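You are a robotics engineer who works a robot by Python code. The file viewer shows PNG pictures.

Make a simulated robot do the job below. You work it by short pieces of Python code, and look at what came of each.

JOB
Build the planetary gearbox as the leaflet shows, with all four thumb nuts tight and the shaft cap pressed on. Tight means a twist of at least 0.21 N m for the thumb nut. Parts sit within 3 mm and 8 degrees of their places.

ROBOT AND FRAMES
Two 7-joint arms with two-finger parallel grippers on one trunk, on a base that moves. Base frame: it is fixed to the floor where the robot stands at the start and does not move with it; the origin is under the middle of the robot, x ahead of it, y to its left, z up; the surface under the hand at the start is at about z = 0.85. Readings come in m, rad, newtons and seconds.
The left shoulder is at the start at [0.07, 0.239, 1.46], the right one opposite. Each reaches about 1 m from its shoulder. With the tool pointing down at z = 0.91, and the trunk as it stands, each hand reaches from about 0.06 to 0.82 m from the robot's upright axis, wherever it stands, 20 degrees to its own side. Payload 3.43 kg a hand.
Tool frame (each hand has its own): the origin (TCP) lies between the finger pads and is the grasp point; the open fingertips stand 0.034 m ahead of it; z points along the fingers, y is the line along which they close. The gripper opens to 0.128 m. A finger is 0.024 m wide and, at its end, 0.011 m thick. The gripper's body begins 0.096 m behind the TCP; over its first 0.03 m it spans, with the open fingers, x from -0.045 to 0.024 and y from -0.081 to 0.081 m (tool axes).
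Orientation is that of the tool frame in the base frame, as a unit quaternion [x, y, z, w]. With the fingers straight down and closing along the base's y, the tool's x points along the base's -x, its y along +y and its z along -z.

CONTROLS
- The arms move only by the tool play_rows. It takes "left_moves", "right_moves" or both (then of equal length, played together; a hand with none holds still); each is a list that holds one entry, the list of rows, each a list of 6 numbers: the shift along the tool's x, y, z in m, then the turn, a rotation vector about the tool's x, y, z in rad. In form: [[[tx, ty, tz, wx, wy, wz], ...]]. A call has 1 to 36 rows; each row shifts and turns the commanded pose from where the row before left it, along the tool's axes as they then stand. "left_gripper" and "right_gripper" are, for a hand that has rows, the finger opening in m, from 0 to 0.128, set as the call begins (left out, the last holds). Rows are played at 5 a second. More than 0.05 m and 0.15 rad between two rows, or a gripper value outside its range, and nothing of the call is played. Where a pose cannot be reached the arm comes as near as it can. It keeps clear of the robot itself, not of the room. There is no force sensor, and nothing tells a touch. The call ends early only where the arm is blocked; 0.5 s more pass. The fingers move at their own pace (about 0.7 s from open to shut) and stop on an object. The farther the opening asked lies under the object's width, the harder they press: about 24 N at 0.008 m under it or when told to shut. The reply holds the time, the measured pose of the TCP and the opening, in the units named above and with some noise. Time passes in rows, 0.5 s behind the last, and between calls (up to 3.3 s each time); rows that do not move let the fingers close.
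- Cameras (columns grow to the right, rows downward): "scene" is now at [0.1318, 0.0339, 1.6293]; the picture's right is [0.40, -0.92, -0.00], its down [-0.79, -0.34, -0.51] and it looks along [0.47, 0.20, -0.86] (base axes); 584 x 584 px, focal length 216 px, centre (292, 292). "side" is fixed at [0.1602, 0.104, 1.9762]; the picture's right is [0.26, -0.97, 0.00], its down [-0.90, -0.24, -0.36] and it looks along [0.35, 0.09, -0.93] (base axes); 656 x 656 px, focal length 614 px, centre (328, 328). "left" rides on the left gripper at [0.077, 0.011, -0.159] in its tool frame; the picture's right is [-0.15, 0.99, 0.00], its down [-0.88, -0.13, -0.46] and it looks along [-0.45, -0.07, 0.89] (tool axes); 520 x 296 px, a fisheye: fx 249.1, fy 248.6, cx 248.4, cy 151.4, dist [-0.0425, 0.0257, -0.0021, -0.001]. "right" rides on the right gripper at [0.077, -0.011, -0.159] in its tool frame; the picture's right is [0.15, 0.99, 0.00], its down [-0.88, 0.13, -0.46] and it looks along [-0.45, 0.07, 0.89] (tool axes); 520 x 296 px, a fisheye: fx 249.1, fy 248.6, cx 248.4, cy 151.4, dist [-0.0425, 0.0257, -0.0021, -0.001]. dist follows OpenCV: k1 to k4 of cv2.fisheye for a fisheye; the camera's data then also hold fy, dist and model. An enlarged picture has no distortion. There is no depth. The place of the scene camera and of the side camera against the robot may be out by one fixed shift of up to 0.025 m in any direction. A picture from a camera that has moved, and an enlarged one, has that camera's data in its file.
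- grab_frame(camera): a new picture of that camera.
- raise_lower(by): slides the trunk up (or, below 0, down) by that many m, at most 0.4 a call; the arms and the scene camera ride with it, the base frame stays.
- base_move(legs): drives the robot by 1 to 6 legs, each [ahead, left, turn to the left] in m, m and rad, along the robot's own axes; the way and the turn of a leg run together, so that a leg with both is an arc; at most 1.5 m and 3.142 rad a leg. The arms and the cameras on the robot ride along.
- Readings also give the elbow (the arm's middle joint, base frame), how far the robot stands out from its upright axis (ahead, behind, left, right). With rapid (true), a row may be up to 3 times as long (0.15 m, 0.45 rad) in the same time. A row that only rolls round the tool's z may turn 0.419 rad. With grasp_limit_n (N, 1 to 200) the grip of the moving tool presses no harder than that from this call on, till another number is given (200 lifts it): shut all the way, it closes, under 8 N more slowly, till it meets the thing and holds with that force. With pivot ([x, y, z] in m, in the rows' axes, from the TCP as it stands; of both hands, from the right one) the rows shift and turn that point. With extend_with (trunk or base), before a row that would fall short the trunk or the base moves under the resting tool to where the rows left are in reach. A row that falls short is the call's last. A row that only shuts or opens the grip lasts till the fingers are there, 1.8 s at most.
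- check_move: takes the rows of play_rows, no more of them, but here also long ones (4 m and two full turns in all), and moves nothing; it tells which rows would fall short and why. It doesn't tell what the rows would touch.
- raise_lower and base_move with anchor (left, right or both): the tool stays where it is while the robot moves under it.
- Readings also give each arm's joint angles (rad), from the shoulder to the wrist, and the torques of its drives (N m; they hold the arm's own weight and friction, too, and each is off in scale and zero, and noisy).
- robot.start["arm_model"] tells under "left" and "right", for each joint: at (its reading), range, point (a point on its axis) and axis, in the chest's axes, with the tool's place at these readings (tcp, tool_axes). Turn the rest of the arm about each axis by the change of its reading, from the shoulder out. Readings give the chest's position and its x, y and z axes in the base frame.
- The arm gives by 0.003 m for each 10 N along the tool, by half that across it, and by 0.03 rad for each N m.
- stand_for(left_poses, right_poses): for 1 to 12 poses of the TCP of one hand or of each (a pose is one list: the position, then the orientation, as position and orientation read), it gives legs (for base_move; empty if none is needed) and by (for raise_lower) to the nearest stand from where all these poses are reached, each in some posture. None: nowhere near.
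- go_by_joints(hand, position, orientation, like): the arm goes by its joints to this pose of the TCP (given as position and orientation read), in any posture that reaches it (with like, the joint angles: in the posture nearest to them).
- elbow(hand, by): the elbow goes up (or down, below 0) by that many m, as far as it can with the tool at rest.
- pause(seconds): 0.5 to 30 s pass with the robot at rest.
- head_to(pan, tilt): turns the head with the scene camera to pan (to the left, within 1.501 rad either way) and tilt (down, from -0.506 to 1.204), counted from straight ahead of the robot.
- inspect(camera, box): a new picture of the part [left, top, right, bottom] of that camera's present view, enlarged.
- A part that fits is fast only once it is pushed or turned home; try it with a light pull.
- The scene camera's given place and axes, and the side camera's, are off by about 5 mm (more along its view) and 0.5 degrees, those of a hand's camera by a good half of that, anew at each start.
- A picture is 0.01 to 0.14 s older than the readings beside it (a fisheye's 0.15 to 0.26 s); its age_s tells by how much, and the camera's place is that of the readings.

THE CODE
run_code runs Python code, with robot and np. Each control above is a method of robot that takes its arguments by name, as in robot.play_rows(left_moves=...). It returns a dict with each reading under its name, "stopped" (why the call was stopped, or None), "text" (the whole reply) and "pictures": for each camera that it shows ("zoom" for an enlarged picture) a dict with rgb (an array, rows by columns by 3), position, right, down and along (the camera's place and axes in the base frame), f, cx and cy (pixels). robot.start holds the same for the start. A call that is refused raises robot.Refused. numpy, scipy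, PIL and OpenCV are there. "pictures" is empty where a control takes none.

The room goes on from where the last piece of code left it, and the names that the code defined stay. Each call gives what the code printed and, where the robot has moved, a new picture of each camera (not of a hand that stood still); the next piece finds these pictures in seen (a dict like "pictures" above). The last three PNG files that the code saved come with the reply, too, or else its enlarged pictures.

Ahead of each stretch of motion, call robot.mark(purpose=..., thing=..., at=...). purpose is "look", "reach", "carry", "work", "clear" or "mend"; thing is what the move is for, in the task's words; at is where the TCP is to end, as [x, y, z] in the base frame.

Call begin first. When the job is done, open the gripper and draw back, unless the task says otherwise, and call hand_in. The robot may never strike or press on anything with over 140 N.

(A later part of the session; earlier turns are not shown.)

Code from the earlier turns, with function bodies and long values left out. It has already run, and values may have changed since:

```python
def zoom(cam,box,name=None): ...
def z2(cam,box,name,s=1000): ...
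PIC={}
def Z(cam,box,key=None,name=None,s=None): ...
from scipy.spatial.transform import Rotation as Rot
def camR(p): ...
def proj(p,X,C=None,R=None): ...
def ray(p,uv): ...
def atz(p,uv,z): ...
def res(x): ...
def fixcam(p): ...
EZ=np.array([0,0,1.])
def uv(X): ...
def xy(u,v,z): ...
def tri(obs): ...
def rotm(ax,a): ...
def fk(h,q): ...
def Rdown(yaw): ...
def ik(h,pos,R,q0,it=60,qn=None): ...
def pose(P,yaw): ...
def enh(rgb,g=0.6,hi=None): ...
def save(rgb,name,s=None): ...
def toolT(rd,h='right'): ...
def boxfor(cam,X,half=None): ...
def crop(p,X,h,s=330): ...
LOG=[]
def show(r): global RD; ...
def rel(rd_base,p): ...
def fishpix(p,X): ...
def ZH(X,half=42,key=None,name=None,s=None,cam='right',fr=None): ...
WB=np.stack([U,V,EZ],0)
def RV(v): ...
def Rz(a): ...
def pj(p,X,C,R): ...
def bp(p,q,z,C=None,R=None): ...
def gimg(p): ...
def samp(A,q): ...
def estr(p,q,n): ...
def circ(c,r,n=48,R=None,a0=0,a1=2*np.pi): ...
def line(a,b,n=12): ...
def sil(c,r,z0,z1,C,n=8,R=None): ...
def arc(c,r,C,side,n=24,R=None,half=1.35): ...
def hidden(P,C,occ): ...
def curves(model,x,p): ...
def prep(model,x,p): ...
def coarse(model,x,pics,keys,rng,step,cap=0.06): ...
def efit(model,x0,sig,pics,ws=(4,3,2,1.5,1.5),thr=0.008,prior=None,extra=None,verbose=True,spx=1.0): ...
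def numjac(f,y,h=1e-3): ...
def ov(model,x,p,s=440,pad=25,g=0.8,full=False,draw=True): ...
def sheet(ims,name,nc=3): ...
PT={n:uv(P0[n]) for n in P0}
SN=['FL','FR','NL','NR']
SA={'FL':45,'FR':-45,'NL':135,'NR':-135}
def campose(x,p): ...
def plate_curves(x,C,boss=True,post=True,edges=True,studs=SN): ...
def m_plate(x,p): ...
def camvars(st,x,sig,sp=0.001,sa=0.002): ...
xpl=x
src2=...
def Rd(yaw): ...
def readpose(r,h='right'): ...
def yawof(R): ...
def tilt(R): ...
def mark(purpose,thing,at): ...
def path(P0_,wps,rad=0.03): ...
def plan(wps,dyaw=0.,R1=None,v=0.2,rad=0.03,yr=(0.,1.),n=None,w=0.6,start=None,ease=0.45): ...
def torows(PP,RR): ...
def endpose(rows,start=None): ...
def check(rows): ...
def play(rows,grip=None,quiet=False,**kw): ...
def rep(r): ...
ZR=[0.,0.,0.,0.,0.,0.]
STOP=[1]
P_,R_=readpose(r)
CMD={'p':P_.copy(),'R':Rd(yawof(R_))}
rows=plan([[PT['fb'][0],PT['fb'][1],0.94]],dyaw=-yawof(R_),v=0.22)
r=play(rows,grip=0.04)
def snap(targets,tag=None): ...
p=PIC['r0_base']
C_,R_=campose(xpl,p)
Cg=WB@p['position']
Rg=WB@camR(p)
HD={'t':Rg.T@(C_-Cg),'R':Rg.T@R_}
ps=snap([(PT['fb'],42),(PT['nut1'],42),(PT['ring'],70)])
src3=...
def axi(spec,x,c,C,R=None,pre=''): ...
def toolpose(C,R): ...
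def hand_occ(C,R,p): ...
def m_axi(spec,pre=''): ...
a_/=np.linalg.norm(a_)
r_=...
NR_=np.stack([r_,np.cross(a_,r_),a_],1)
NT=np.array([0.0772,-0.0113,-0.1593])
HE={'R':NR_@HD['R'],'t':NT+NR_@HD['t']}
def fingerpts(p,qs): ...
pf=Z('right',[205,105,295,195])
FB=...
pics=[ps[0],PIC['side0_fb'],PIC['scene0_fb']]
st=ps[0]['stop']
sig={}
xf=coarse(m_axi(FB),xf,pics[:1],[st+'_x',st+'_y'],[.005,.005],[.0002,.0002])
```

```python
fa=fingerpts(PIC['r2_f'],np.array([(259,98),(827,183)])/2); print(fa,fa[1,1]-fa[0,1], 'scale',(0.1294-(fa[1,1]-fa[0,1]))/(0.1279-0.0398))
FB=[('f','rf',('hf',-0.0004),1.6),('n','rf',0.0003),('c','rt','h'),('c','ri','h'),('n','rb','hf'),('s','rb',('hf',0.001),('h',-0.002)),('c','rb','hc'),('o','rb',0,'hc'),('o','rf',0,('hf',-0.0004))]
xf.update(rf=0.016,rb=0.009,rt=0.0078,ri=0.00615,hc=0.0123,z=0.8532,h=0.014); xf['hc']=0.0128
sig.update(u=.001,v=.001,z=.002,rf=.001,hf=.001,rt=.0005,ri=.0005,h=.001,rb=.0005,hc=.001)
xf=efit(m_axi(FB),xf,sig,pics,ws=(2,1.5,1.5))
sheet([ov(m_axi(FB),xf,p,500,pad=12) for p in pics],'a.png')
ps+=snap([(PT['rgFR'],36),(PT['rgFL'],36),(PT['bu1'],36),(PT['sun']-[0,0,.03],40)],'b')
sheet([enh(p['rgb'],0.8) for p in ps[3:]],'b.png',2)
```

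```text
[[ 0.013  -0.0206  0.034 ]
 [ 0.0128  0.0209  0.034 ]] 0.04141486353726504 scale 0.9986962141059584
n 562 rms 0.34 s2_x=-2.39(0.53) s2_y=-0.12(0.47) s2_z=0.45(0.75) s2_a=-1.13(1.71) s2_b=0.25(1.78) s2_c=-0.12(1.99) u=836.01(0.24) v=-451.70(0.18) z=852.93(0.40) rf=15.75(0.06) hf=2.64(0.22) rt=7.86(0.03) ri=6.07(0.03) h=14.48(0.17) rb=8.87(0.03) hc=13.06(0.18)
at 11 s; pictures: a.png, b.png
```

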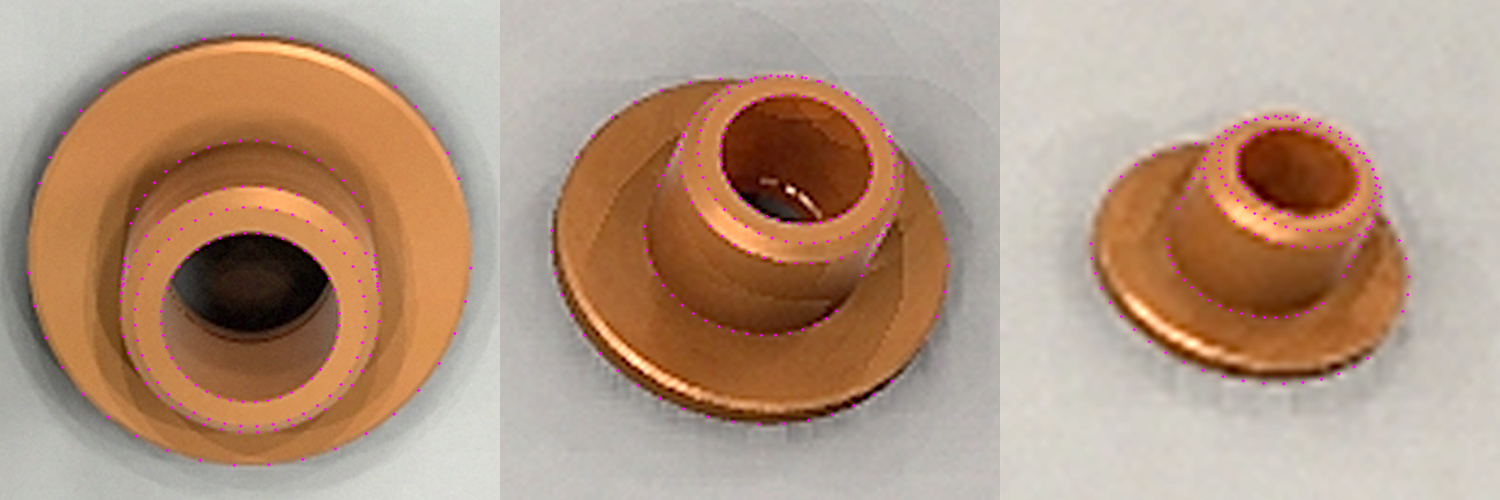

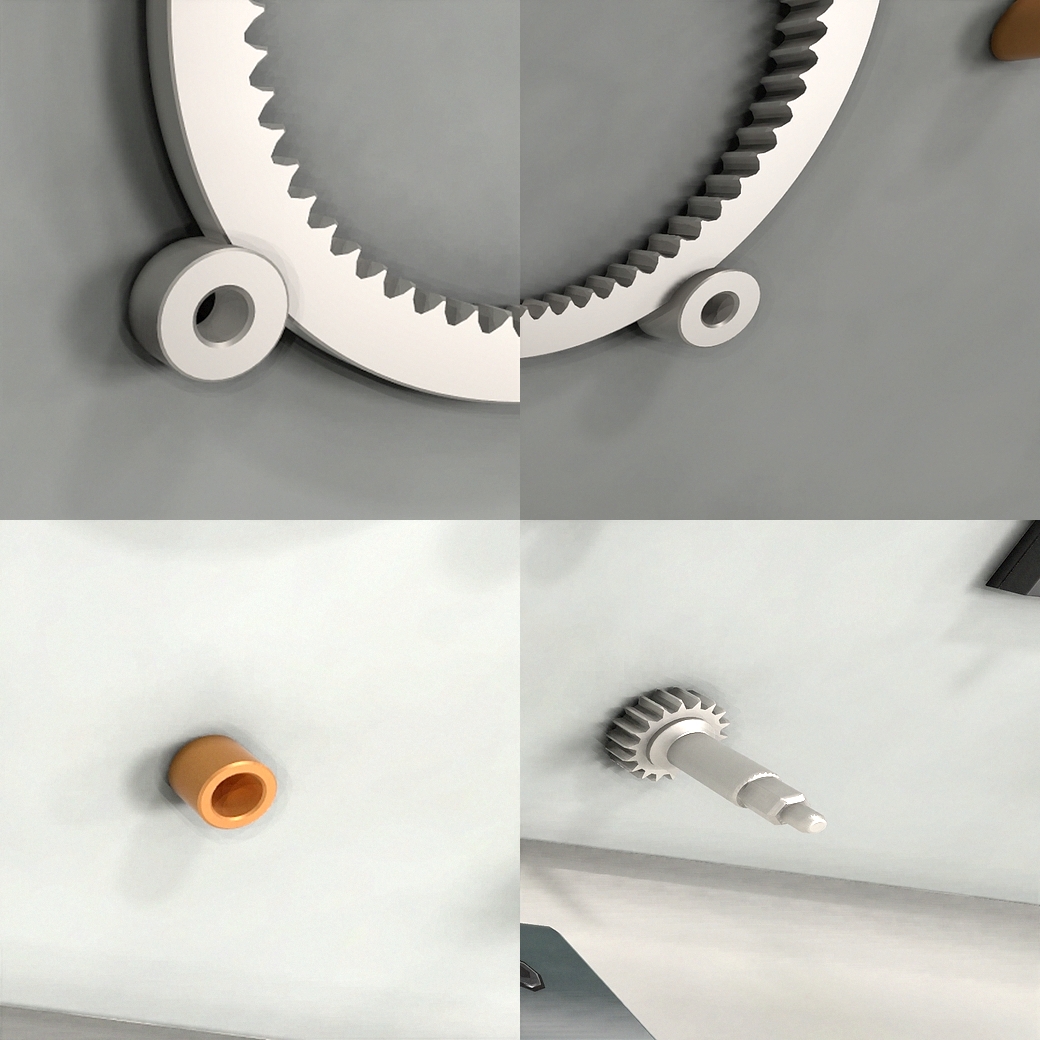

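```python
HE['t']=HE['t']+[-0.0011,-0.0002,0.0002]; HD['t']=NR_.T@(HE['t']-NT)
def ring_curves(x,C,pre='g_',outer=True):
    R=RV([x.get(pre+'ta',0),x.get(pre+'tb',0),0])@Rz(x[pre+'yaw']); c0=np.array([x[pre+'u'],x[pre+'v'],x[pre+'z']]); cs=[];occ=[]
    for k in range(4):
        a=np.pi/4+k*np.pi/2; c=c0+R@(0.081*np.array([np.cos(a),np.sin(a),0]))
        a_,b_=axi([('c','re','he'),('c','rh','he',28),('o','re2',0,'he')],x,c,C,R,pre); cs+=a_;occ+=b_
        if outer: cs.append(circ(c0+R@[0,0,x[pre+'hr']],x[pre+'ro'],26,R,a+0.17,a+np.pi/2-0.17))
    return cs,occ
BU=[('c','rt','h'),('c','ri','h'),('n','rb',0.0003),('s','rb',0.001,('h',-0.001)),('o','rb',0,('h',-0.0005))]
SUN=[('c','rt','h',20),('s','r1',('h',-0.007),('h',-0.002)),('s','r2',0.02,('h2',-0.002)),('c','r3','h3'),('n','r2','h4'),('o','r2',0,'h2'),('o','r1',0,('h',-0.001)),('o',0.0065,0,('h2',0.01))]
def m_all(x,p):
    C,R=campose(x,p); cs=[];occ=hand_occ(C,R,p)
    for pre in p['see']:
        if pre=='g_': a,b=ring_curves(x,C)
        else: a,b=axi(SPEC[pre],x,[x[pre+'u'],x[pre+'v'],x['zt']],C,None,pre)
        cs+=a;occ+=b
    return C,R,cs,occ
SPEC={'f_':FB,'b_':BU,'s_':SUN}
x={'f_'+k:v for k,v in xf.items() if k in 'u v rf hf rt ri h rb hc'.split()}
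x.update({k:v for k,v in xf.items() if k.startswith('s2_')}); x['zt']=0.853
x.update(g_u=PT['ring'][0],g_v=PT['ring'][1],g_z=0.853,g_yaw=np.radians(53.6-45),g_re=0.0103,g_re2=0.011,g_rh=0.0046,g_he=0.0185,g_hr=0.0105,g_ro=0.0725)
x.update(b_u=PT['bu1'][0],b_v=PT['bu1'][1],b_rt=0.0072,b_ri=0.0052,b_h=0.013,b_rb=0.0075)
x.update(s_u=PT['sun'][0],s_v=PT['sun'][1],s_rt=0.0028,s_h=0.063,s_r1=0.004,s_r2=0.007,s_h2=0.043,s_r3=0.0115,s_h3=0.012,s_h4=0.016)
for p,see in zip(ps,[['f_'],[],['g_'],['g_'],['g_'],['b_'],['s_']]): p['see']=see
pics=[p for p in ps if p['see']]
for n,pre in [('fb','f_'),('ring','g_'),('bu1','b_'),('sun','s_')]:
    for c in('side','scene'): PIC[c+'0_'+n]['see']=[pre]; pics.append(PIC[c+'0_'+n])
sheet([ov(m_all,x,p,440,pad=20) for p in [ps[2],ps[3],ps[5],ps[6],PIC['side0_sun'],PIC['side0_ring']]],'a.png')
```

```text
at 11 s; pictures: a.png
```

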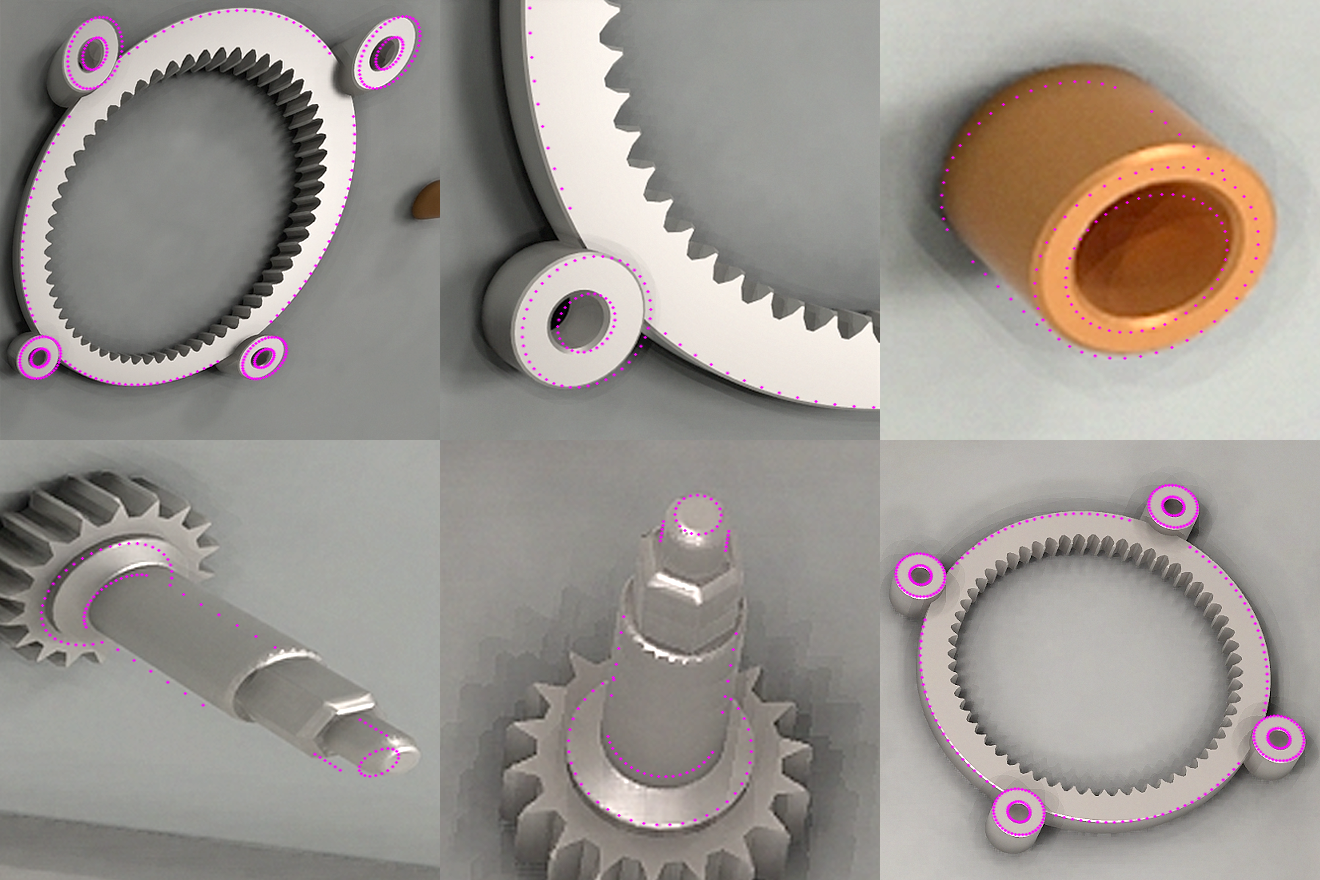

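```python
sig={}; x0=dict(x); camvars('s2',x0,sig,0.002,0.003); camvars('scene',x0,sig,0.001,0.001); camvars('scene',x,{},0,0)
for k_ in x0:
    if k_[:2] in('f_','g_','b_','s_') and k_ not in('g_z','g_re2'): sig[k_]=0.001
sig['g_yaw']=0.01; sig['zt']=0.002; sig['g_z']=0.002
ex=lambda xx:[(xx['g_z']-xx['zt'])/1e-5]
x=efit(m_all,x,sig,pics,ws=(7,5,3,2,1.5),prior=x0,extra=ex)
xs2=x
sheet([ov(m_all,x,p,440,pad=20) for p in [ps[2],ps[3],ps[5],ps[6],PIC['side0_sun'],ps[0]]],'a.png')
C_,R_=campose(x,ps[0]); t_,Rt_=toolpose(C_,R_); print('tool',t_,np.degrees(yawof(Rt_)),tilt(Rt_),'read',readpose(RD)[0])
```

```text
n 2533 rms 0.37 s2_x=-2.05(0.22) s2_y=0.71(0.19) s2_z=1.99(0.31) s2_a=-3.32(0.70) s2_b=3.95(0.69) s2_c=-2.43(0.34) scene_x=-0.23(0.47) scene_y=0.12(0.55) scene_z=-0.04(0.62) scene_a=-0.05(0.56) scene_b=-0.21(0.58) scene_c=-0.13(0.43) f_u=835.79(0.19) f_v=-451.53(0.14) f_rf=15.79(0.05) f_hf=2.57(0.19) f_rt=7.88(0.03) f_ri=6.09(0.03) f_h=14.51(0.14) f_rb=8.89(0.02) f_hc=13.08(0.15) g_u=710.10(0.16) g_v=-324.77(0.11) g_yaw=149.49(0.34) g_re=10.70(0.02) g_rh=4.52(0.03) g_he=17.45(0.14) g_hr=11.97(0.14) g_ro=73.00(0.03) b_u=850.21(0.20) b_v=-297.71(0.11) b_rt=5.13(0.03) b_ri=5.12(0.03) b_h=13.35(0.13) b_rb=7.80(0.06) s_u=854.67(0.21) s_v=-183.91(0.08) s_rt=3.90(0.08) s_h=63.47(0.18) s_r1=3.87(0.09) s_r2=7.83(0.07) s_h2=43.00(1.00) s_r3=11.71(0.06) s_h3=13.66(0.18) s_h4=16.69(0.19) zt=853.32(0.34) g_z=853.32(0.34)
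tool [ 0.8303 -0.453   0.9412] 0.028287765831010205 [-0.0046  0.0075] read [ 0.8334 -0.4537  0.9402]
at 11 s; pictures: a.png
```

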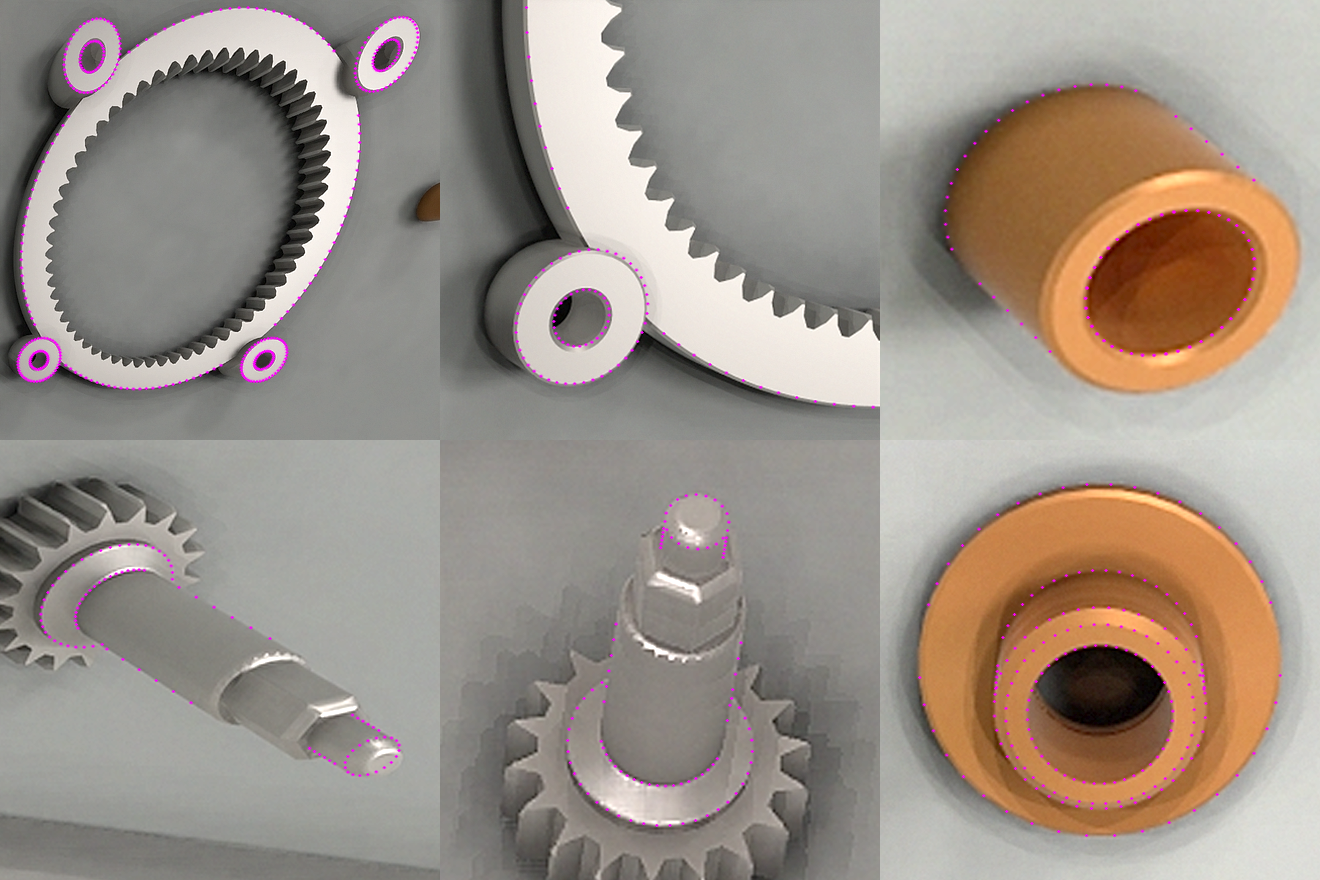

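```python
ZT=0.8533
tip=t_+Rt_@[0,0,0.034]; d=np.array([x['f_u'],x['f_v'],ZT+0.004])-tip; print(d)
rows=plan([CMD['p']+[d[0],d[1],-0.02],CMD['p']+d],v=0.08,rad=0.012)
r=play(rows)
r=play([ZR],grip=0.008)
ps=snap([(PT['fb'],42),(PT['rgFR'],36),(PT['rgFL'],36),(PT['bu1'],36),(PT['nut1'],42)])
sheet([enh(p['rgb'],0.8) for p in ps],'a.png')
```

```text
[ 0.0057  0.0016 -0.0499]
t 12.4 cmd [ 0.8417 -0.4501  0.8901] read-cmd mm [-3.  -2.3 -1.2] yaw 0.0 rot mrad [-1.  4.  1.] open 0.0398
   elbow [ 0.515 -0.349  1.179] chest z 1.2891 q [1.154, 0.81, -1.04, 0.606, 1.229, -1.461, -0.218] tau [23.69, 9.2, 6.3, 3.27, -0.08, 0.0, -0.05]
t 12.9 cmd [ 0.8417 -0.4501  0.8901] read-cmd mm [-1.8 -0.6 -0.6] yaw 0.0 rot mrad [-1.  6.  1.] open 0.0073
   elbow [ 0.517 -0.35   1.177] chest z 1.2891 q [1.155, 0.808, -1.042, 0.602, 1.229, -1.463, -0.22] tau [24.63, 9.18, 5.94, 3.0, -0.08, -0.2, -0.06]
at 13 s; pictures: scene, right, side, a.png
```

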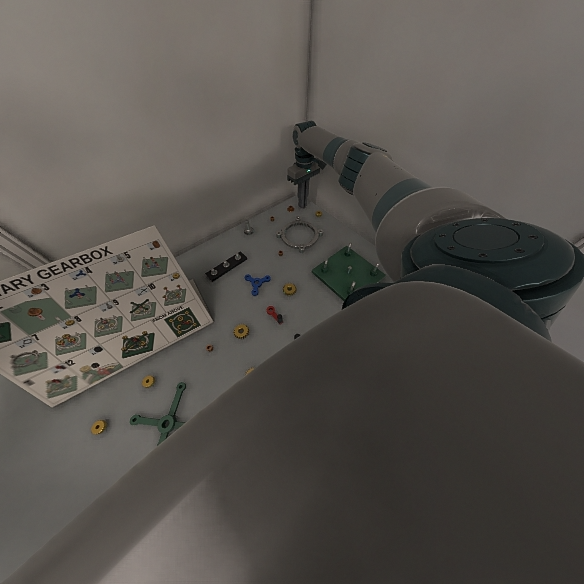

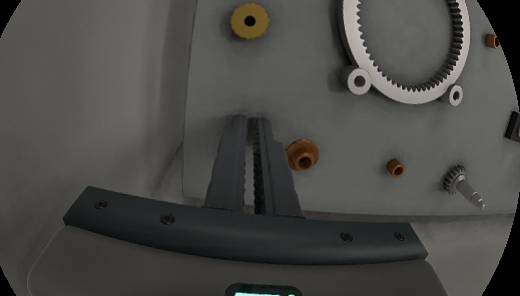

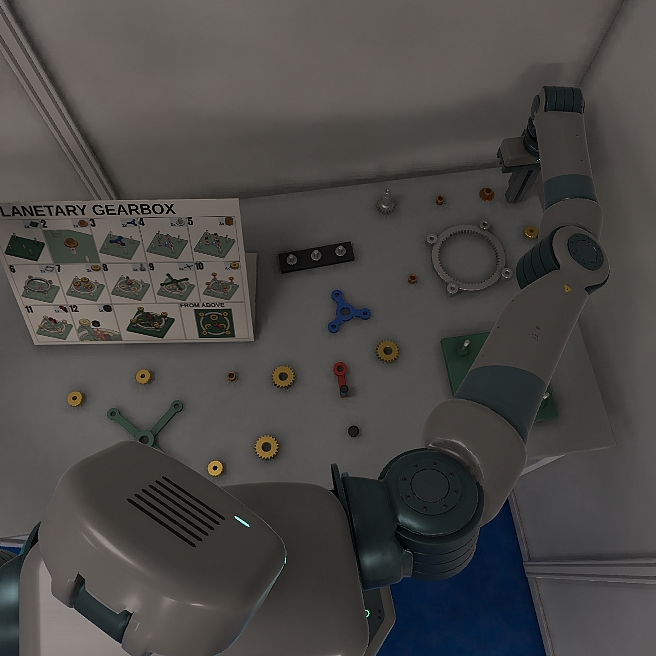

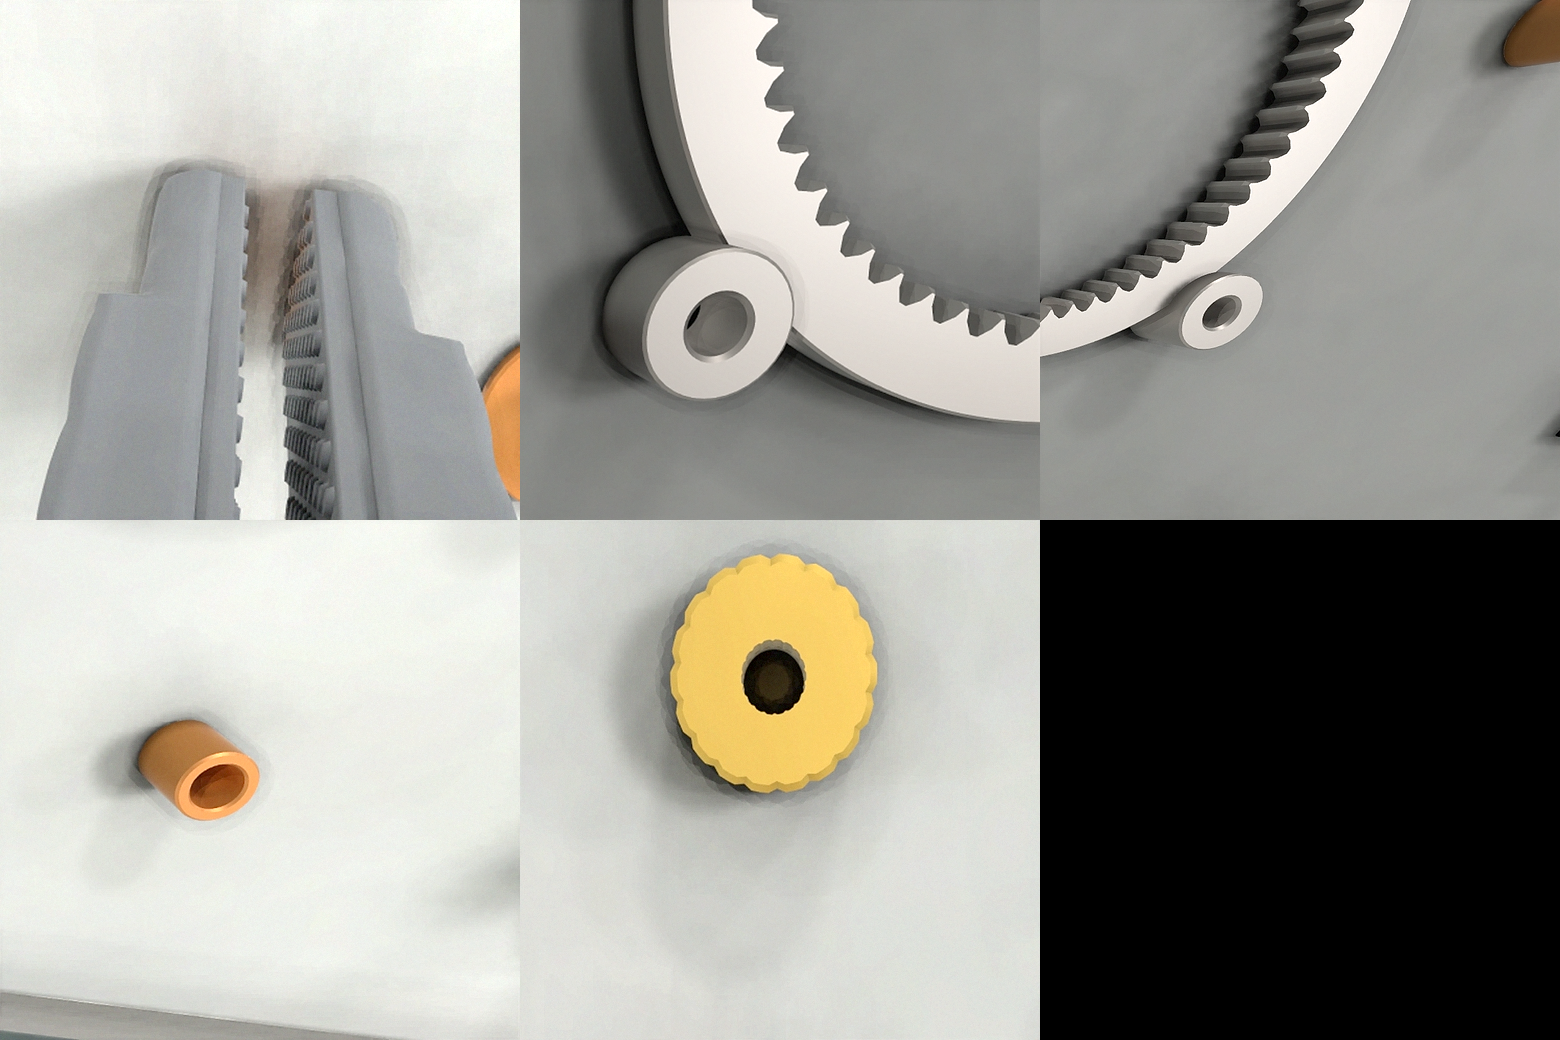

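```python
print(RD['text'])
ps=snap([(PT['fb']+[0.025,0.045,-0.005],42),(PT['rgFR'],36),(PT['rgFL'],36),(PT['bu1'],36),(PT['sun']-[0,0,.03],40)],'b')
st=ps[0]['stop']
for p,see in zip(ps,[['f_'],['g_'],['g_'],['b_'],['s_']]): p['see']=see
x=dict(xs2); x['b_rt']=0.0074; sig={}; camvars(st,x,sig,0.003,0.004); x0=dict(x)
x=coarse(m_all,x,ps[1:],[st+'_x',st+'_y',st+'_z'],[.004,.004,.003],[.0004,.0004,.0005])
x=efit(m_all,x,sig,ps[1:],prior=x0)
C_,R_=campose(x,ps[0]); t_,Rt_=toolpose(C_,R_); print('tip',t_+Rt_@[0,0,0.034],np.degrees(yawof(Rt_)),tilt(Rt_))
x['f_u']+=0.025;x['f_v']+=0.045
x=coarse(m_all,x,ps[:1],['f_u','f_v'],[.015,.015],[.0004,.0004])
x=efit(m_all,x,dict(f_u=.003,f_v=.003),ps[:1])
sheet([ov(m_all,x,p,440,pad=20) for p in ps],'a.png')
p=Z('side',[460,150,570,260]); save(enh(p['rgb'],0.8),'b.png',900)
save(enh(RD['pictures']['right']['rgb'],0.8),'c.png',1040)
```

```text
time_s: 12.9
left_position: [0.4421, 0.7841, 1.198]
left_orientation: [-0.222, 0.975, 0.0, -0.001]
left_opening: 0.1281
left_joint angles: [1.602, 0.908, -1.21, 1.696, 1.642, -1.95, 0.806]
left_joint torques: [22.67, -2.01, 8.51, -0.74, 0.12, 0.15, -0.05]
left_elbow: [0.1318, 0.8587, 1.3102]
right_position: [0.9495, -0.0842, 0.8895]
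right_orientation: [-0.201, 0.98, -0.001, -0.003]
right_opening: 0.0073
right_joint angles: [1.155, 0.808, -1.042, 0.602, 1.229, -1.463, -0.22]
right_joint torques: [24.63, 9.18, 5.94, 3.0, -0.08, -0.2, -0.06]
right_elbow: [0.6129, -0.1183, 1.177]
right joints allow a turn about the tool's z of: [3.316, -2.793]
trunk travel left (down, up): [-0.77, 0.17]
robot x, y, heading: [0.054, 0.2024, 0.449]
stands out: [0.733, 0.299, 0.641, 0.713]
chest position: [0.0591, 0.204, 1.2891]
chest axes: [[0.9011, 0.4336, -0.0043], [-0.4336, 0.9011, 0.0004], [0.0041, 0.0015, 1.0]]
head pan, tilt: [-0.75, 1.002]
n 353 rms 0.48 s4_x=-4.52(0.16) s4_y=2.10(0.10) s4_z=2.34(0.26) s4_a=-1.48(0.85) s4_b=1.11(0.65) s4_c=-1.80(0.37)
tip [ 0.8351 -0.45    0.8573] 0.06054440537166319 [-0.0028  0.0097]
n 188 rms 0.37 f_u=853.71(0.02) f_v=-399.68(0.02)
Traceback (most recent call last):
  File "code27", line 15, in <module>
    save(enh(RD['pictures']['right']['rgb'],0.8),'c.png',1040)
             ~~~~~~~~~~~~~~^^^^^^^^^
KeyError: 'right'
at 13 s; pictures: a.png, b.png
```

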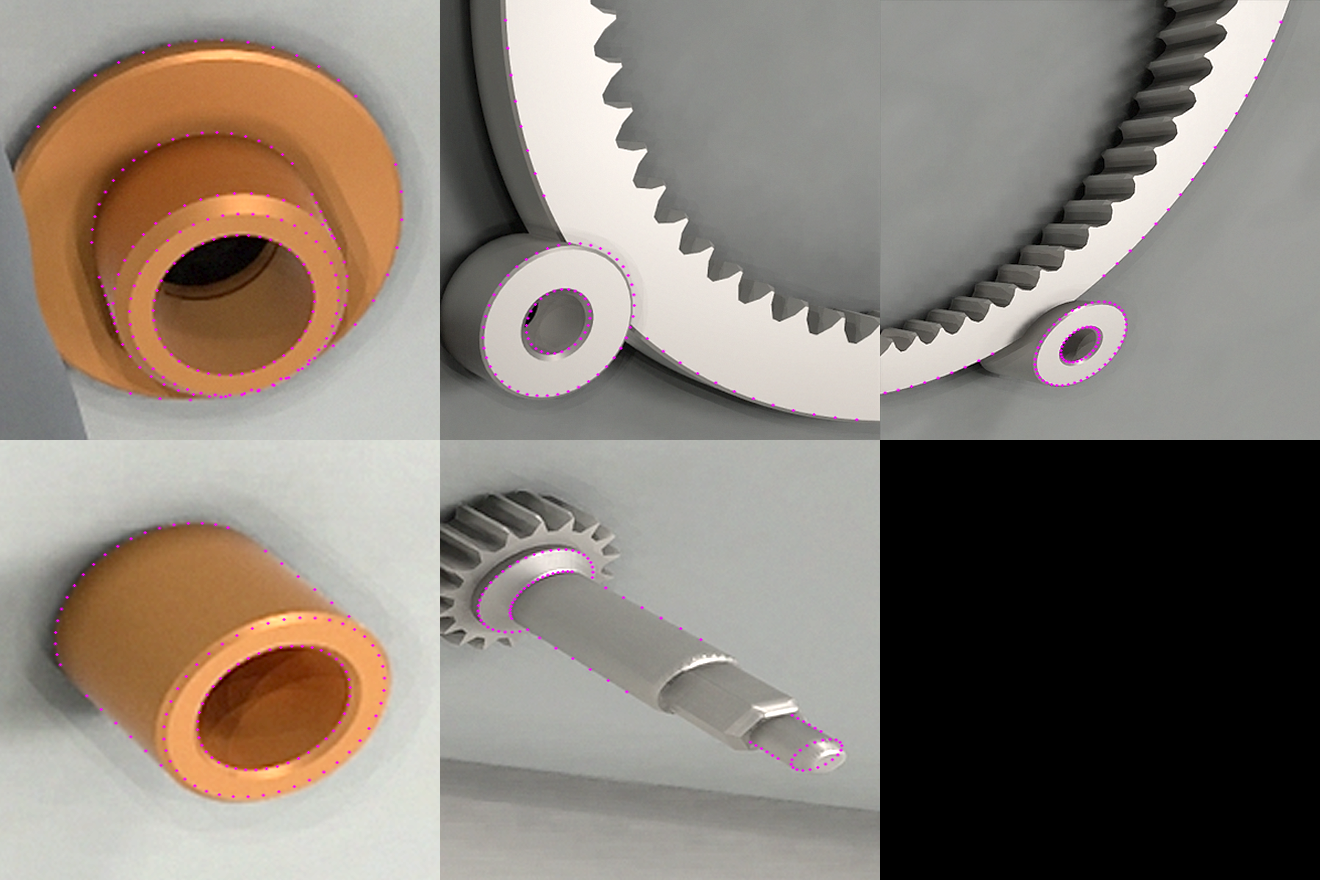

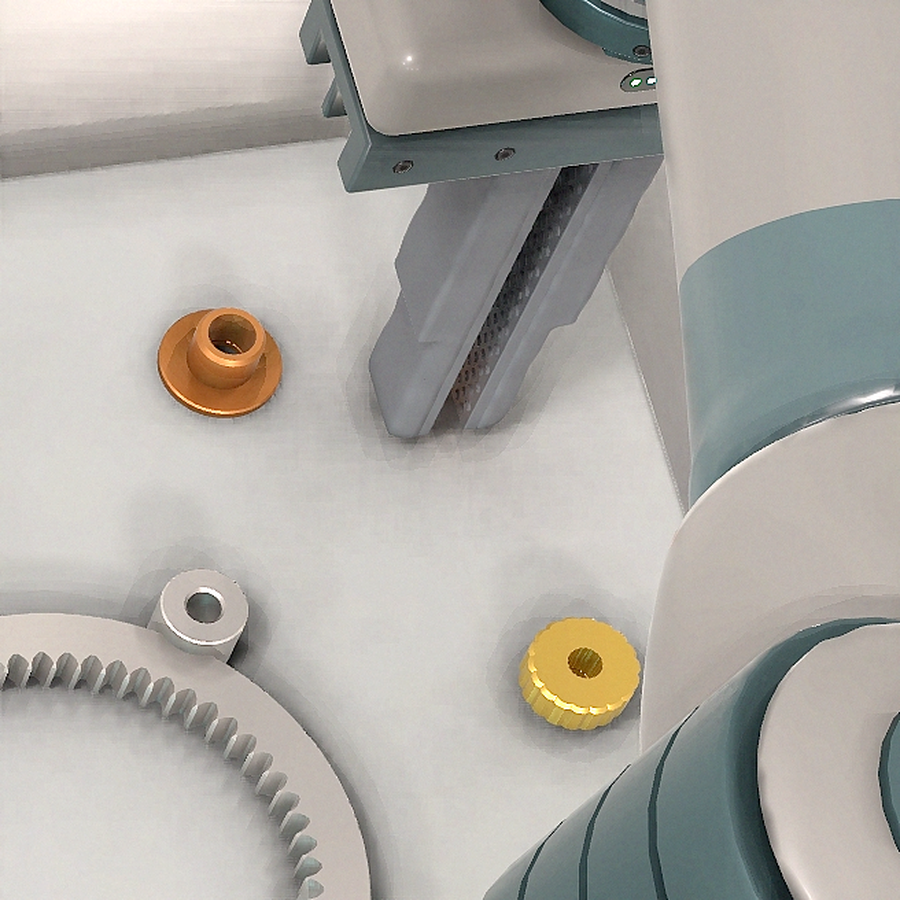

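```python
xs4=x
tip=t_+Rt_@[0,0,0.034]; tg=np.array([x['f_u'],x['f_v'],ZT+0.0045]); d=tg-tip; print(d)
mark('mend','flanged bushing',tg+[0,0,0.034])
c=CMD['p']
rows=plan([c+[0,0,0.026],c+[d[0],d[1],0.026],c+d],v=0.08,rad=0.011)
_=check(rows)
r=play(rows,grip=0.04)
def locate(pres,x,extra_t=[],half=40,sp=0.003):
    pass
ps=snap([(tg,42),(PT['rgFR'],36),(PT['rgFL'],36),(PT['bu1'],36),(PT['sun']-[0,0,.03],40)])
st=ps[0]['stop']
for p,see in zip(ps,[['f_'],['g_'],['g_'],['b_'],['s_']]): p['see']=see
x=dict(xs4); sig={}; camvars(st,x,sig,0.003,0.004); x0=dict(x)
x=coarse(m_all,x,ps[1:],[st+'_x',st+'_y',st+'_z'],[.006,.005,.004],[.0004,.0004,.0005])
x=efit(m_all,x,sig,ps[1:],prior=x0)
C_,R_=campose(x,ps[0]); t_,Rt_=toolpose(C_,R_); print('tip',t_+Rt_@[0,0,0.034],np.degrees(yawof(Rt_)),tilt(Rt_))
x=coarse(m_all,x,ps[:1],['f_u','f_v'],[.005,.005],[.0003,.0003])
x=efit(m_all,x,dict(f_u=.003,f_v=.003),ps[:1])
sheet([ov(m_all,x,ps[0],700,full=True)],'a.png')
```

```text
[0.0186 0.0503 0.0005]
every row is in reach
t 15.0 cmd [ 0.8603 -0.3998  0.8907] read-cmd mm [-0.6 -1.6  0.8] yaw 0.0 rot mrad [-1.  6.  3.] open 0.0395
   elbow [ 0.527 -0.336  1.172] chest z 1.2873 q [1.175, 0.771, -1.096, 0.675, 1.248, -1.471, -0.105] tau [25.6, 8.1, 6.82, 2.77, -0.14, -0.01, -0.09]
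n 328 rms 0.46 s5_x=-4.84(0.16) s5_y=0.36(0.13) s5_z=4.36(0.18) s5_a=-0.60(0.84) s5_b=3.74(0.75) s5_c=-0.11(0.30)
tip [ 0.8554 -0.4002  0.859 ] 0.10685359580351786 [-0.0025  0.0121]
n 197 rms 0.34 f_u=853.79(0.02) f_v=-399.67(0.02)
at 15 s; pictures: scene, right, side, a.png
```

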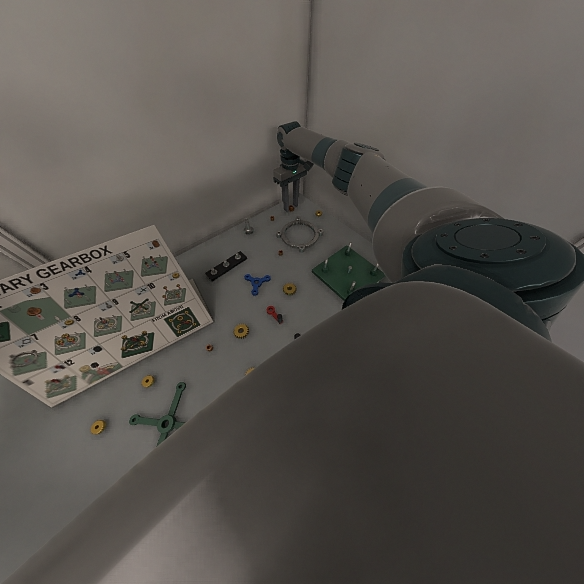

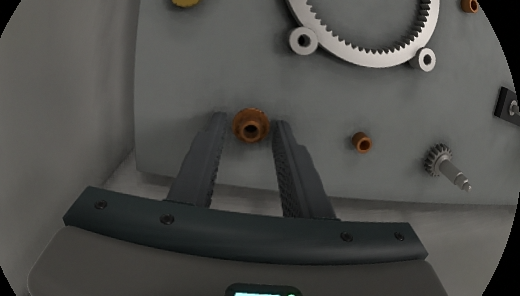

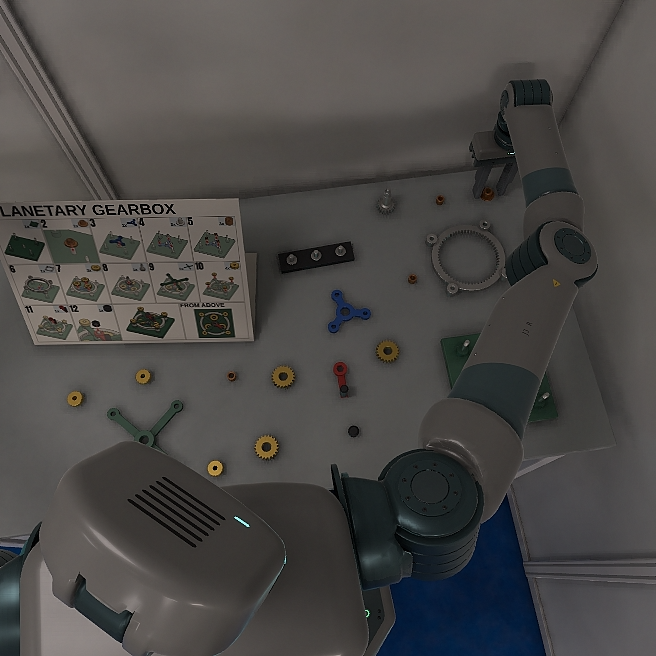

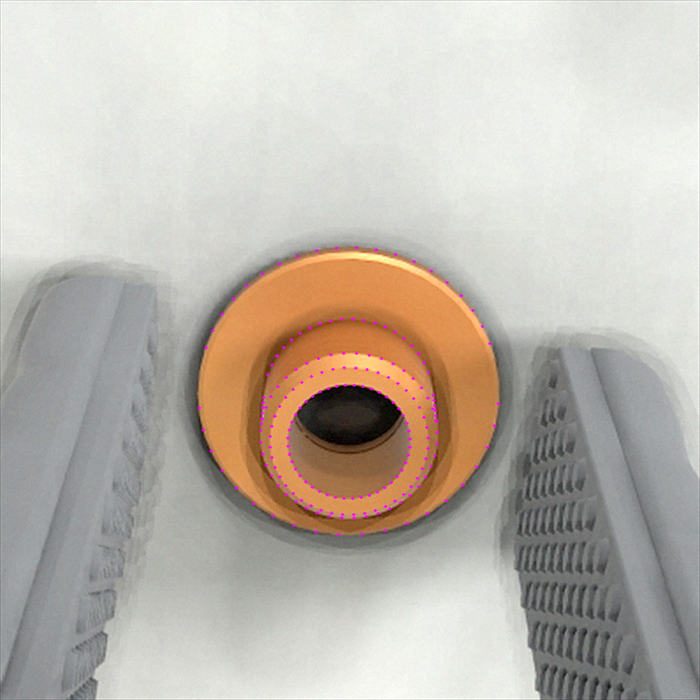

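```python
xs5=x
r=play([ZR],grip=0.0,grasp_limit_n=7)
ps=snap([(tg,42),(PT['rgFR'],36),(PT['rgFL'],36),(PT['bu1'],36),(PT['sun']-[0,0,.03],40)])
st=ps[0]['stop']
for p,see in zip(ps,[['f_'],['g_'],['g_'],['b_'],['s_']]): p['see']=see
x=dict(xs5); sig={}; camvars(st,x,sig,0.003,0.004); x0=dict(x)
x=coarse(m_all,x,ps[1:],[st+'_x',st+'_y',st+'_z'],[.007,.005,.006],[.0004,.0004,.0005])
x=efit(m_all,x,sig,ps[1:],prior=x0)
C_,R_=campose(x,ps[0]); t_,Rt_=toolpose(C_,R_); print('tip',t_+Rt_@[0,0,0.034],np.degrees(yawof(Rt_)),tilt(Rt_))
x=coarse(m_all,x,ps[:1],['f_u','f_v'],[.005,.005],[.0003,.0003])
x=efit(m_all,x,dict(f_u=.003,f_v=.003),ps[:1])
print('in hand',Rt_.T@(np.array([x['f_u'],x['f_v'],x['zt']])-t_))
sheet([ov(m_all,x,ps[0],700,full=True)],'a.png')
```

```text
t 16.7 cmd [ 0.8603 -0.3998  0.8907] read-cmd mm [-1.1 -1.6  0.9] yaw 0.0 rot mrad [1. 4. 5.] open 0.0176
   elbow [ 0.527 -0.338  1.173] chest z 1.2873 q [1.171, 0.777, -1.091, 0.684, 1.248, -1.471, -0.103] tau [25.54, 7.85, 6.92, 2.85, 0.06, -0.14, -0.11]
n 332 rms 0.46 s6_x=-5.45(0.16) s6_y=0.95(0.13) s6_z=3.74(0.18) s6_a=-3.63(0.83) s6_b=4.64(0.75) s6_c=-2.67(0.30)
tip [ 0.8551 -0.4007  0.8586] 0.05456695809994559 [-0.0017  0.0102]
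n 157 rms 0.38 f_u=853.81(0.02) f_v=-400.83(0.02)
in hand [ 0.0012 -0.0002  0.0393]
at 17 s; pictures: scene, right, side, a.png
```

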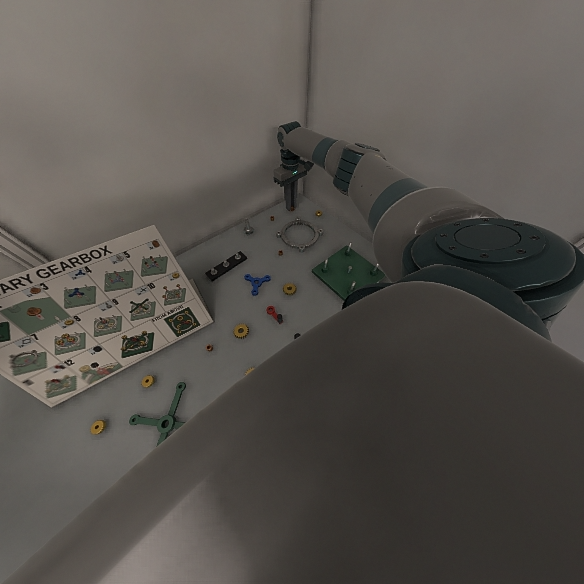

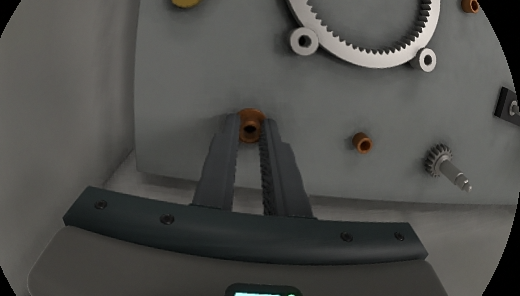

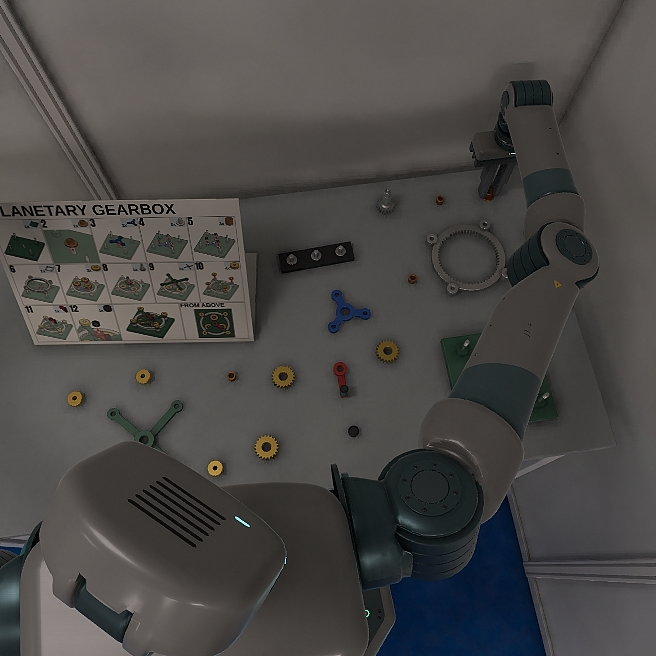

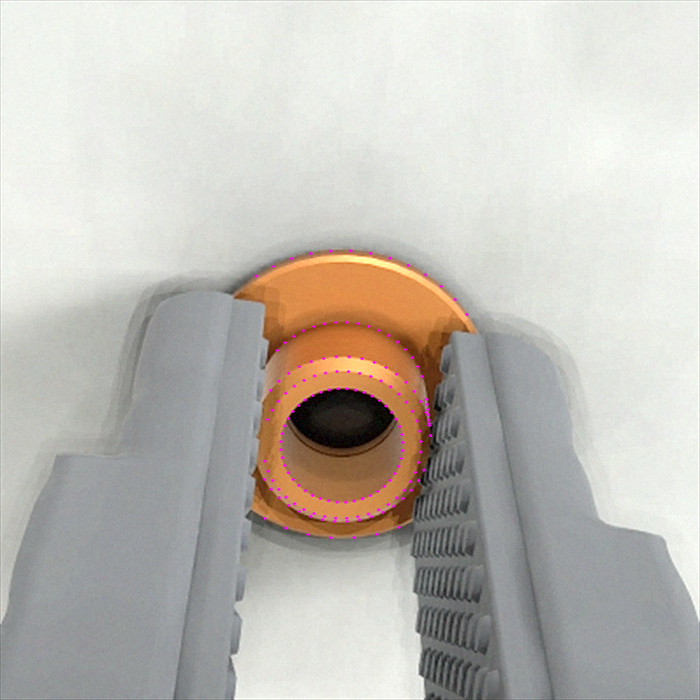

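```python
INH=Rt_.T@(np.array([x['f_u'],x['f_v'],x['zt']])-t_)
FBD={k[2:]:v for k,v in xs2.items() if k.startswith('f_')}
PC=np.array([xpl['u'],xpl['v'],xpl['z']])
mark('carry','flanged bushing',PC+[0,0,0.039])
r=robot.raise_lower(by=0.15); show(r); STOP[0]+=1
P_,R_=readpose(r); print(P_-CMD['p'],Rot.from_matrix(R_@CMD['R'].T).as_rotvec())
CMD['p']=CMD['p']+[0,0,0.15]
tgt=PC+[0.0012+0.003,0,0.0246+0.013+0.0393]
rows=plan([tgt+[0.035,-0.005,0.03],tgt],v=0.2,rad=0.03)+[ZR]; print(len(rows))
_=check(rows)
```

```text
t 19.6 stopped None
 R uv [ 0.8606 -0.4005  1.0385] open 0.0176 elbow uv [ 0.5266 -0.3374  1.3242]
 q [1.168, 0.773, -1.086, 0.679, 1.244, -1.47, -0.106] tau [25.73, 7.87, 6.44, 3.11, -0.08, -0.01, -0.09]
 chest [0.0592, 0.2052, 1.4378] base [0.054, 0.2024, 0.449] L uv [0.7146 0.5455 1.3483]
[ 0.0003 -0.0007  0.1478] [0.0008 0.0039 0.0049]
14
every row is in reach
at 20 s; pictures: scene, right, left, side
```

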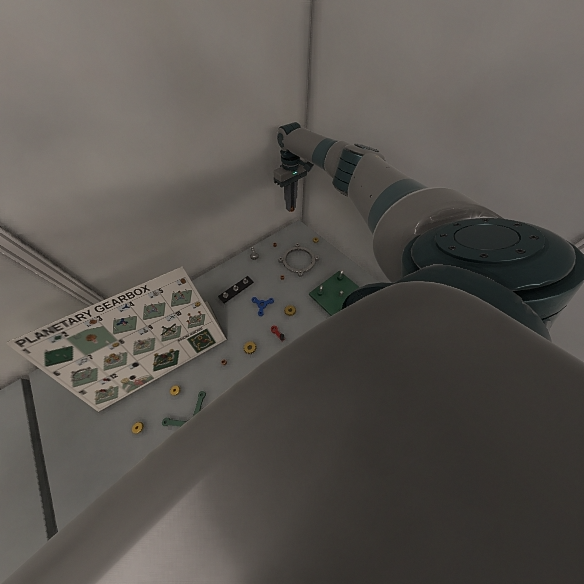

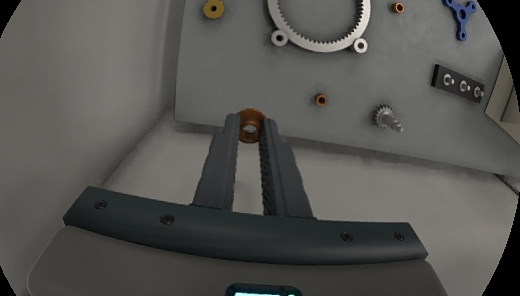

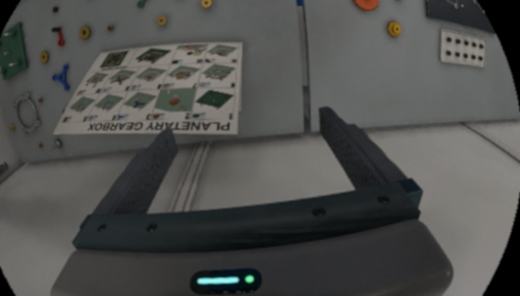

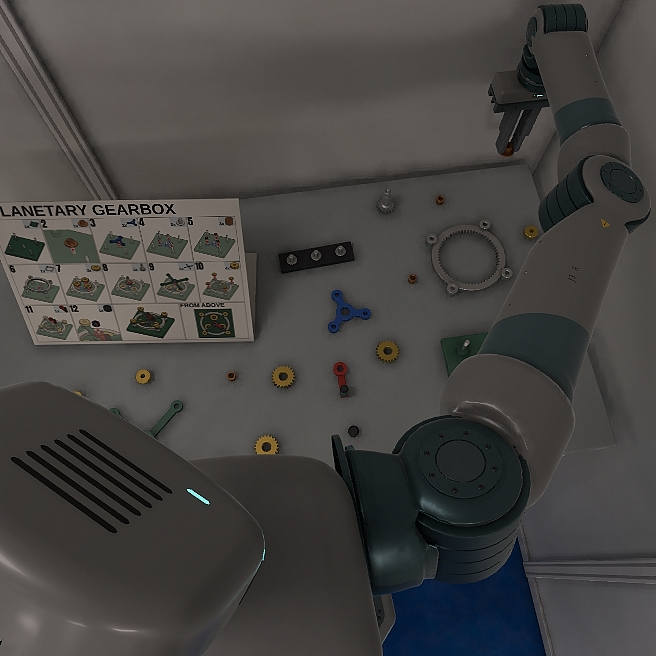

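```python
r=play(rows)
def studpos(n,h=0.04):
    a=np.radians(SA[n])+xpl['yaw']; return PC+[0.081*np.cos(a),0.081*np.sin(a),h]
ps=snap([(PC+[0,0,0.03],42)]+[(studpos(n,0.03),42) for n in SN])
sheet([enh(p['rgb'],0.8) for p in ps],'a.png')
```

```text
t 23.4 cmd [ 0.462  -0.3218  0.9479] read-cmd mm [-0.7 -2.  -2.3] yaw 0.0 rot mrad [1. 4. 5.] open 0.0176
   elbow [ 0.261 -0.494  1.395] chest z 1.4388 q [0.403, 1.52, -1.211, 2.119, 1.033, -0.939, 0.81] tau [7.11, 20.86, 7.85, 3.34, 0.07, -0.17, -0.05]
at 23 s; pictures: scene, right, side, a.png
```

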